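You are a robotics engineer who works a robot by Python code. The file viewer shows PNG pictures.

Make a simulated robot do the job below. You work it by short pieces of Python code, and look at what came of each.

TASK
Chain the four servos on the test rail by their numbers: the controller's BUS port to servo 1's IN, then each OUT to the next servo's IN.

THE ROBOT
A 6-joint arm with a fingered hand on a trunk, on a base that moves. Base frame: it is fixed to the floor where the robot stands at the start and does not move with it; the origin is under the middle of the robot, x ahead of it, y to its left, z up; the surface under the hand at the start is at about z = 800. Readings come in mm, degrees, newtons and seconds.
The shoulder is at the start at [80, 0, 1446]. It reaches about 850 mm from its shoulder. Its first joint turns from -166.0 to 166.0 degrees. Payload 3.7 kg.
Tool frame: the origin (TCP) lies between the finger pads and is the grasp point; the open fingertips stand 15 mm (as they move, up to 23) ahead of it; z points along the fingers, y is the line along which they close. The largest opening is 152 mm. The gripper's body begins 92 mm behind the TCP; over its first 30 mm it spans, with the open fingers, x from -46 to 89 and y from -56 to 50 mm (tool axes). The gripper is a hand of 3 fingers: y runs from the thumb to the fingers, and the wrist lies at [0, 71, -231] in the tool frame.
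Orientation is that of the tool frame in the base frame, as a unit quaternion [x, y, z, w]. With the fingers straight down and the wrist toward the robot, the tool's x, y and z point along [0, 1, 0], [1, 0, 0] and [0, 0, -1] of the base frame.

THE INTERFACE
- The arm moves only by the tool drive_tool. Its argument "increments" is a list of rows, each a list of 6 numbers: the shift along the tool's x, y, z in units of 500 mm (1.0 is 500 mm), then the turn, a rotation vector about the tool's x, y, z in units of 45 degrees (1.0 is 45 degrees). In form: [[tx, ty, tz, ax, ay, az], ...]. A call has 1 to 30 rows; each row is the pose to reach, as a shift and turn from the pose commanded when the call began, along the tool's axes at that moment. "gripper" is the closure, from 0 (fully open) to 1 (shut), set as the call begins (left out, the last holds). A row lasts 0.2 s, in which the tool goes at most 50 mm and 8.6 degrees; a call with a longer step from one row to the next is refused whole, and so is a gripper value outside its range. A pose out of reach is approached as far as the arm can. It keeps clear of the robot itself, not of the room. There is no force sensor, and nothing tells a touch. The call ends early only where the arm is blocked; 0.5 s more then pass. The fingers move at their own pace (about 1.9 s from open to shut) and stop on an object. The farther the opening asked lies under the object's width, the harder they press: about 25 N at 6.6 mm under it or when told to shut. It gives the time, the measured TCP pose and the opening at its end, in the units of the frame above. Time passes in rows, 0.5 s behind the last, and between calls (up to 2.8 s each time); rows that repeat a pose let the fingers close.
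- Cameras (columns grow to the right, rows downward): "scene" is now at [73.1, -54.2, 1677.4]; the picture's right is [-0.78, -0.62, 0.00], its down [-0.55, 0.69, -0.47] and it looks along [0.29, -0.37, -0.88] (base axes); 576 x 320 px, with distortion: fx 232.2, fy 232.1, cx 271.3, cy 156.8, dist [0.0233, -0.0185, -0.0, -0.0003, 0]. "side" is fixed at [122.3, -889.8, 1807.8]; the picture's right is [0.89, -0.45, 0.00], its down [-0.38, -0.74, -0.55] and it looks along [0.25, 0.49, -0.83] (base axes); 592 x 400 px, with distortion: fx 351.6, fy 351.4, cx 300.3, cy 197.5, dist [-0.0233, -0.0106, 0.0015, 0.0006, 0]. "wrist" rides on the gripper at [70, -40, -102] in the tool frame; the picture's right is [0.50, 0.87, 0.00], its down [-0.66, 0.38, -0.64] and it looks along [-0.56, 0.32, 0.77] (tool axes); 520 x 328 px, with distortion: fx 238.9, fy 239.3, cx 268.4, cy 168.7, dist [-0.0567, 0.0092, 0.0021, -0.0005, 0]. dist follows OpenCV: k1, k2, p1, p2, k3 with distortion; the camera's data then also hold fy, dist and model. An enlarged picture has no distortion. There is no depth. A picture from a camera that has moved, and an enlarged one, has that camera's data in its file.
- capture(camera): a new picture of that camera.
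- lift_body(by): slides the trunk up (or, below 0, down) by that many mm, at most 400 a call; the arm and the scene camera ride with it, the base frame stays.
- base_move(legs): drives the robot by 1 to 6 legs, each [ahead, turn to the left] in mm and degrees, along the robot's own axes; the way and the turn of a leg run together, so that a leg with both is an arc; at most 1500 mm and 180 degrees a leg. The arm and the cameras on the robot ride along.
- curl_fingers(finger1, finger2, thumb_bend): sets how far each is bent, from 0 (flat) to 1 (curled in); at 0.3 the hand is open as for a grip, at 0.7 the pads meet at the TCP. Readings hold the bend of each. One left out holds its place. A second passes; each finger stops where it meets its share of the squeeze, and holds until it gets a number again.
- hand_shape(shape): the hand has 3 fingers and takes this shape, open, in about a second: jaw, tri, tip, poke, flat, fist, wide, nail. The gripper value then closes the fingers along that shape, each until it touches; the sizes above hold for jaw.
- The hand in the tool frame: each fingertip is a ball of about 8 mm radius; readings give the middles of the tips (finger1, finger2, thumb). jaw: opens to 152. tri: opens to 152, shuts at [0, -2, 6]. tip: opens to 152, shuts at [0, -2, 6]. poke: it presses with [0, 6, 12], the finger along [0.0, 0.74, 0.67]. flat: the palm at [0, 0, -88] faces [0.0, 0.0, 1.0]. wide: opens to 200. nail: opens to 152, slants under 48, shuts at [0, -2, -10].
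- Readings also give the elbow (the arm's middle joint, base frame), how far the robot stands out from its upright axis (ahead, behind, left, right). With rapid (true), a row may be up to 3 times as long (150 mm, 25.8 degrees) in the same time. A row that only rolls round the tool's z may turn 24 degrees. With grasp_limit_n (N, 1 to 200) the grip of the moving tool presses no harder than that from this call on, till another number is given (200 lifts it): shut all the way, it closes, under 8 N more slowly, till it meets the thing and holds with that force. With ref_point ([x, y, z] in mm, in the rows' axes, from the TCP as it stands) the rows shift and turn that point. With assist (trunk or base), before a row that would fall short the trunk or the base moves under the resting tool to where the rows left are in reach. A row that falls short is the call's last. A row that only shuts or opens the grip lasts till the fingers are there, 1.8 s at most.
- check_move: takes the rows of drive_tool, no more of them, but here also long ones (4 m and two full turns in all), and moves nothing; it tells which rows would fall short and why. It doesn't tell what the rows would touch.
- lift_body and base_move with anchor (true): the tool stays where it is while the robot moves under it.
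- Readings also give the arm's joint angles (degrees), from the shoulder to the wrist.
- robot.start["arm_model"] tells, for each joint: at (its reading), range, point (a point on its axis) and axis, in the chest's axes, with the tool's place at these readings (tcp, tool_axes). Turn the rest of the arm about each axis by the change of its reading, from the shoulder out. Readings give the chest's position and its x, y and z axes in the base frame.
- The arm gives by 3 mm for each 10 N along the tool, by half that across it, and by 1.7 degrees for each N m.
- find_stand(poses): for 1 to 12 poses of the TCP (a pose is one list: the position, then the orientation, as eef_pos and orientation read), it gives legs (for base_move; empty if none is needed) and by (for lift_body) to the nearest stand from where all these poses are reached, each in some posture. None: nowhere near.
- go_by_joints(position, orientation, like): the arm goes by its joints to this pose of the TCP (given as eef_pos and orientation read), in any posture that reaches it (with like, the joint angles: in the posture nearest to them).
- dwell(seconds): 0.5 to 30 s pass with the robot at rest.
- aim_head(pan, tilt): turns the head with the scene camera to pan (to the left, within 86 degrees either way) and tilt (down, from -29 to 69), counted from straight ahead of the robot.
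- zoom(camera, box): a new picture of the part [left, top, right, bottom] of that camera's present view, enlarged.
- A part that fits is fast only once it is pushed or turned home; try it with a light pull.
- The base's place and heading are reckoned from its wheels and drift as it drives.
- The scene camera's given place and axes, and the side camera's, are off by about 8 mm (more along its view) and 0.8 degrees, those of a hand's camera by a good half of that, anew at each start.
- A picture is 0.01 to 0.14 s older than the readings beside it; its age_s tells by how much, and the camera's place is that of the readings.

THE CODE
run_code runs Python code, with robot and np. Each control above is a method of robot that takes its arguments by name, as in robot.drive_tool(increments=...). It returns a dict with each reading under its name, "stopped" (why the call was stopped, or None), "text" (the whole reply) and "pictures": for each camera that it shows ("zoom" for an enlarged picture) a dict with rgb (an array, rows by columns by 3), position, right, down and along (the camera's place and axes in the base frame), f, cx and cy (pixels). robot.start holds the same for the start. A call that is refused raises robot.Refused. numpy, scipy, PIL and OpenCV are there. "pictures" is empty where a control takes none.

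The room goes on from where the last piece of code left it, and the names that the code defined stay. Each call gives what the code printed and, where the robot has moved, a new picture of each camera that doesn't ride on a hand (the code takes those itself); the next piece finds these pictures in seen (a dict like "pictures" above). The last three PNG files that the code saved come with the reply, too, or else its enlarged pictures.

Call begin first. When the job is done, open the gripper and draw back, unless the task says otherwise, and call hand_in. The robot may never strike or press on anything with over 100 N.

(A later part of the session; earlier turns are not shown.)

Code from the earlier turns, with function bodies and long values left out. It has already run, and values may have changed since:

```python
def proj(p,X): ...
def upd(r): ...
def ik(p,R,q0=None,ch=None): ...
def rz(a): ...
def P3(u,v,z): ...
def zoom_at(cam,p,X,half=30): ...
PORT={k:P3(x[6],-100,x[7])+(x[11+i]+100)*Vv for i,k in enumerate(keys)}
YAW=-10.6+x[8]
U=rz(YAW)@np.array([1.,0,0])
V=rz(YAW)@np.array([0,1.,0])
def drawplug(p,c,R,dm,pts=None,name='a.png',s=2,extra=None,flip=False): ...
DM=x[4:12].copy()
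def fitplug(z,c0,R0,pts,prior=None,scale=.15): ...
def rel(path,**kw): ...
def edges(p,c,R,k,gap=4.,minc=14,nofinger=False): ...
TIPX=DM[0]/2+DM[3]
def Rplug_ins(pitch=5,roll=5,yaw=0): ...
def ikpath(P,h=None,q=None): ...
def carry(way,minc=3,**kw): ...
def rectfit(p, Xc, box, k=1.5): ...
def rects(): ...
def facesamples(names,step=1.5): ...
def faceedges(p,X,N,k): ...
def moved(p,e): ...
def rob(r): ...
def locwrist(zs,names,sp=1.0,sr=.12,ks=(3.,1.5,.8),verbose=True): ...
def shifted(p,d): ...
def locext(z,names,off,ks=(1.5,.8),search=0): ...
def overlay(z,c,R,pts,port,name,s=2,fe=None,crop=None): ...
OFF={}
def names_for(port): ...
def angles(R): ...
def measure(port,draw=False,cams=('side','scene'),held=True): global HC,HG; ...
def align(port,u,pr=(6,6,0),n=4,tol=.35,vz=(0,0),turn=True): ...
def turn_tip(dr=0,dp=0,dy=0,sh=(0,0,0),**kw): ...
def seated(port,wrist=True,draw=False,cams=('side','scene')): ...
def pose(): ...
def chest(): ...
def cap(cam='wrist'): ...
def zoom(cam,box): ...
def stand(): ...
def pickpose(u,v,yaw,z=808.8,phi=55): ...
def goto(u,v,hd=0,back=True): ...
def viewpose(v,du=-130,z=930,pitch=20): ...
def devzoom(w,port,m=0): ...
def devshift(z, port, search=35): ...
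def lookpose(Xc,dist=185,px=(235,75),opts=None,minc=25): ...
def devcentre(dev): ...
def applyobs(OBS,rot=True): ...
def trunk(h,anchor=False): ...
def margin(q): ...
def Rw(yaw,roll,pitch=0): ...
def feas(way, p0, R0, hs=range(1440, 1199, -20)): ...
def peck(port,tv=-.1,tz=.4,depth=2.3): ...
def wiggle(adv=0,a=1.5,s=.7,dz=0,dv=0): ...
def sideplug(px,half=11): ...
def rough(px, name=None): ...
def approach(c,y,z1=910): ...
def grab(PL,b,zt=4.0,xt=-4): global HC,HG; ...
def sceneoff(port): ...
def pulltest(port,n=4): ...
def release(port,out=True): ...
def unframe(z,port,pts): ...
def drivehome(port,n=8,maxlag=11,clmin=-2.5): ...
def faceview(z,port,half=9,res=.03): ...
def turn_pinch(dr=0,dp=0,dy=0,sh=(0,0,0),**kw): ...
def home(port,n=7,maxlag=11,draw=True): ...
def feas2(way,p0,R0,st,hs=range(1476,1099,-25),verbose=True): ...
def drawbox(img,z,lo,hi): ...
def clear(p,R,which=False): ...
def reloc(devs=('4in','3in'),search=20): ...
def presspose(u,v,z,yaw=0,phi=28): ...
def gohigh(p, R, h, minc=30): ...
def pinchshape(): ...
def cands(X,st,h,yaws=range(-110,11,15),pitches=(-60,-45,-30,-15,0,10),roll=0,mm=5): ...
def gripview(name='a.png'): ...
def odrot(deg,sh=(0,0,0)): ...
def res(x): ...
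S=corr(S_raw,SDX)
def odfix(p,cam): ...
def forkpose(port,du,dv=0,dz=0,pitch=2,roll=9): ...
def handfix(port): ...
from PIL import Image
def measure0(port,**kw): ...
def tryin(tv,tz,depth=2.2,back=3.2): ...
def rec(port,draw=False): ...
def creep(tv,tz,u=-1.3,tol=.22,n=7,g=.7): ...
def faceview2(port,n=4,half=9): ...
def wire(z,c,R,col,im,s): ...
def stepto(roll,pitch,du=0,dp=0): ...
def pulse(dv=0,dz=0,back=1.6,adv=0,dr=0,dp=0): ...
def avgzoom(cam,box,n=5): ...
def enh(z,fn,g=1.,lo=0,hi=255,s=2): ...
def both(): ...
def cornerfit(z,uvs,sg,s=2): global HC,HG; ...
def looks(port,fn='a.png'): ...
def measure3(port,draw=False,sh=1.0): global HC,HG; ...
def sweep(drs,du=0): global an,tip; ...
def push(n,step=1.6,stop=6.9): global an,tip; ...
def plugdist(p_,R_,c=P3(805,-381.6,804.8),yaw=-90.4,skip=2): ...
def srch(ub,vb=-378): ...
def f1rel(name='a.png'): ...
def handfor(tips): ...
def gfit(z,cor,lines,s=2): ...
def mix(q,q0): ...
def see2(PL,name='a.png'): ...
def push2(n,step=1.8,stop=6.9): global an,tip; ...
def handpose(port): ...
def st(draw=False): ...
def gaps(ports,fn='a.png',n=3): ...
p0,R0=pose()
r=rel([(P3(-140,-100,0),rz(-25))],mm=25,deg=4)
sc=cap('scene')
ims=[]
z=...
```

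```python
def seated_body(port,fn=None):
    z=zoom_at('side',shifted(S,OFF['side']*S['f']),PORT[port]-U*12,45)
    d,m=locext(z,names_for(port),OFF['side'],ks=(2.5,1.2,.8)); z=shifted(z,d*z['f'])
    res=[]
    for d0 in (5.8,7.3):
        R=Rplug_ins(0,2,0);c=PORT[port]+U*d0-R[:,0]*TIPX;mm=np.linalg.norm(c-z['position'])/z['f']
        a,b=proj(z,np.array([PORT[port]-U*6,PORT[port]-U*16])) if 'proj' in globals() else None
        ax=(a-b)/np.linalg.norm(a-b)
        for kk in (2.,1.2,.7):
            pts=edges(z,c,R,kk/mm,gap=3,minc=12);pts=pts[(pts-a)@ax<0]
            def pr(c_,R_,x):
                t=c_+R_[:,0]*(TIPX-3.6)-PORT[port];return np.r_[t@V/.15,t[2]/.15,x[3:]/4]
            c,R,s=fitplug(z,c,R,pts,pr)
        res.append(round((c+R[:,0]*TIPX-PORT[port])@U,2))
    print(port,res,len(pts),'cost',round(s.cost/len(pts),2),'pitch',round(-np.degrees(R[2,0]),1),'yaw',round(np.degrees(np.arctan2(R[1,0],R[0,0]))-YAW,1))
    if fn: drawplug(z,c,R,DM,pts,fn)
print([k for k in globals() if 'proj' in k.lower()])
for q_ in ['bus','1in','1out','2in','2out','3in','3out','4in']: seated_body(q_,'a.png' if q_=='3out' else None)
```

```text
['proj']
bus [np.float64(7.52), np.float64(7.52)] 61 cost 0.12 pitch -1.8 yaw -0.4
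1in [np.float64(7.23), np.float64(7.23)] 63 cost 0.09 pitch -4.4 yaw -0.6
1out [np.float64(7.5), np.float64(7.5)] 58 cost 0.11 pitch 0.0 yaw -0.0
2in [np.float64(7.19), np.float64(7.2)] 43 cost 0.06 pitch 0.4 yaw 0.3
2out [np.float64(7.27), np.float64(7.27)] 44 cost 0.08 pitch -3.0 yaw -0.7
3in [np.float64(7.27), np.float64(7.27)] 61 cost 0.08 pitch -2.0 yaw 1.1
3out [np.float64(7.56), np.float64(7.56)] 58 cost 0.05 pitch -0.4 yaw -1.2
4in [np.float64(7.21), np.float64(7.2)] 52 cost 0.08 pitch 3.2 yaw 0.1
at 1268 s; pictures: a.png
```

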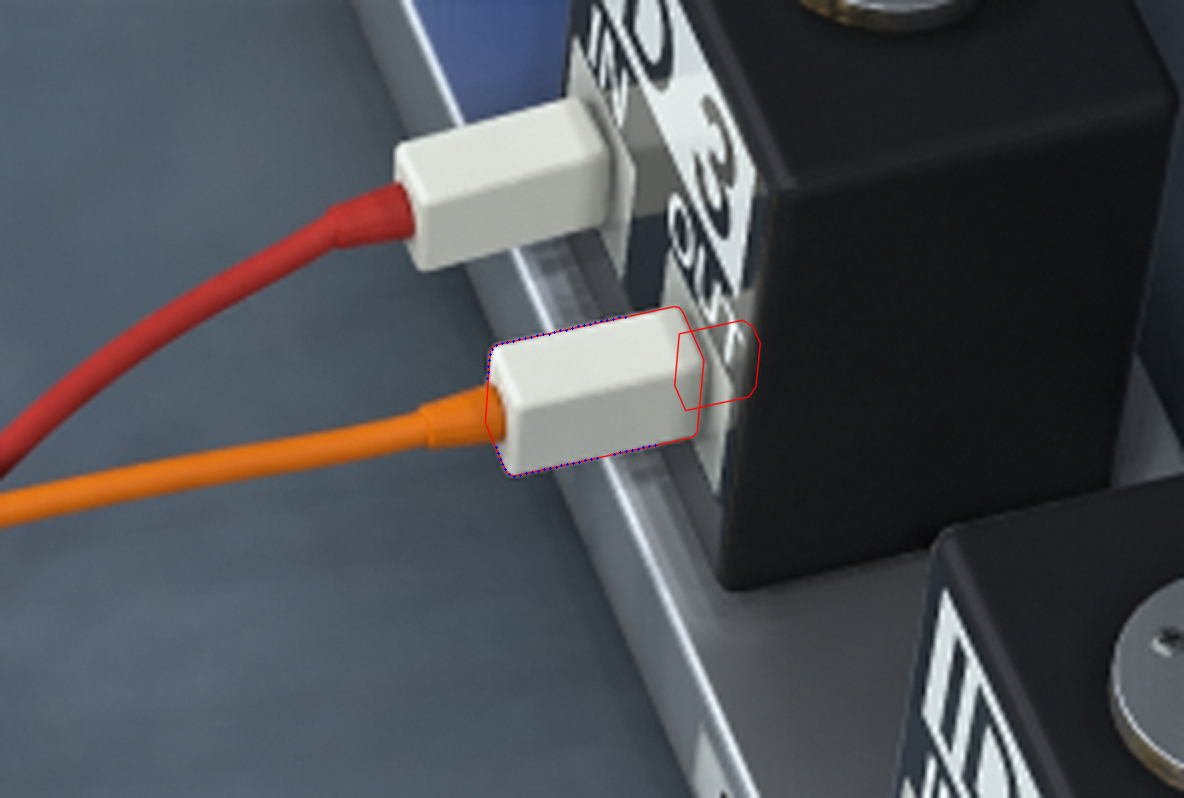

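Request:
hand_in()

```text
Handed in.
```

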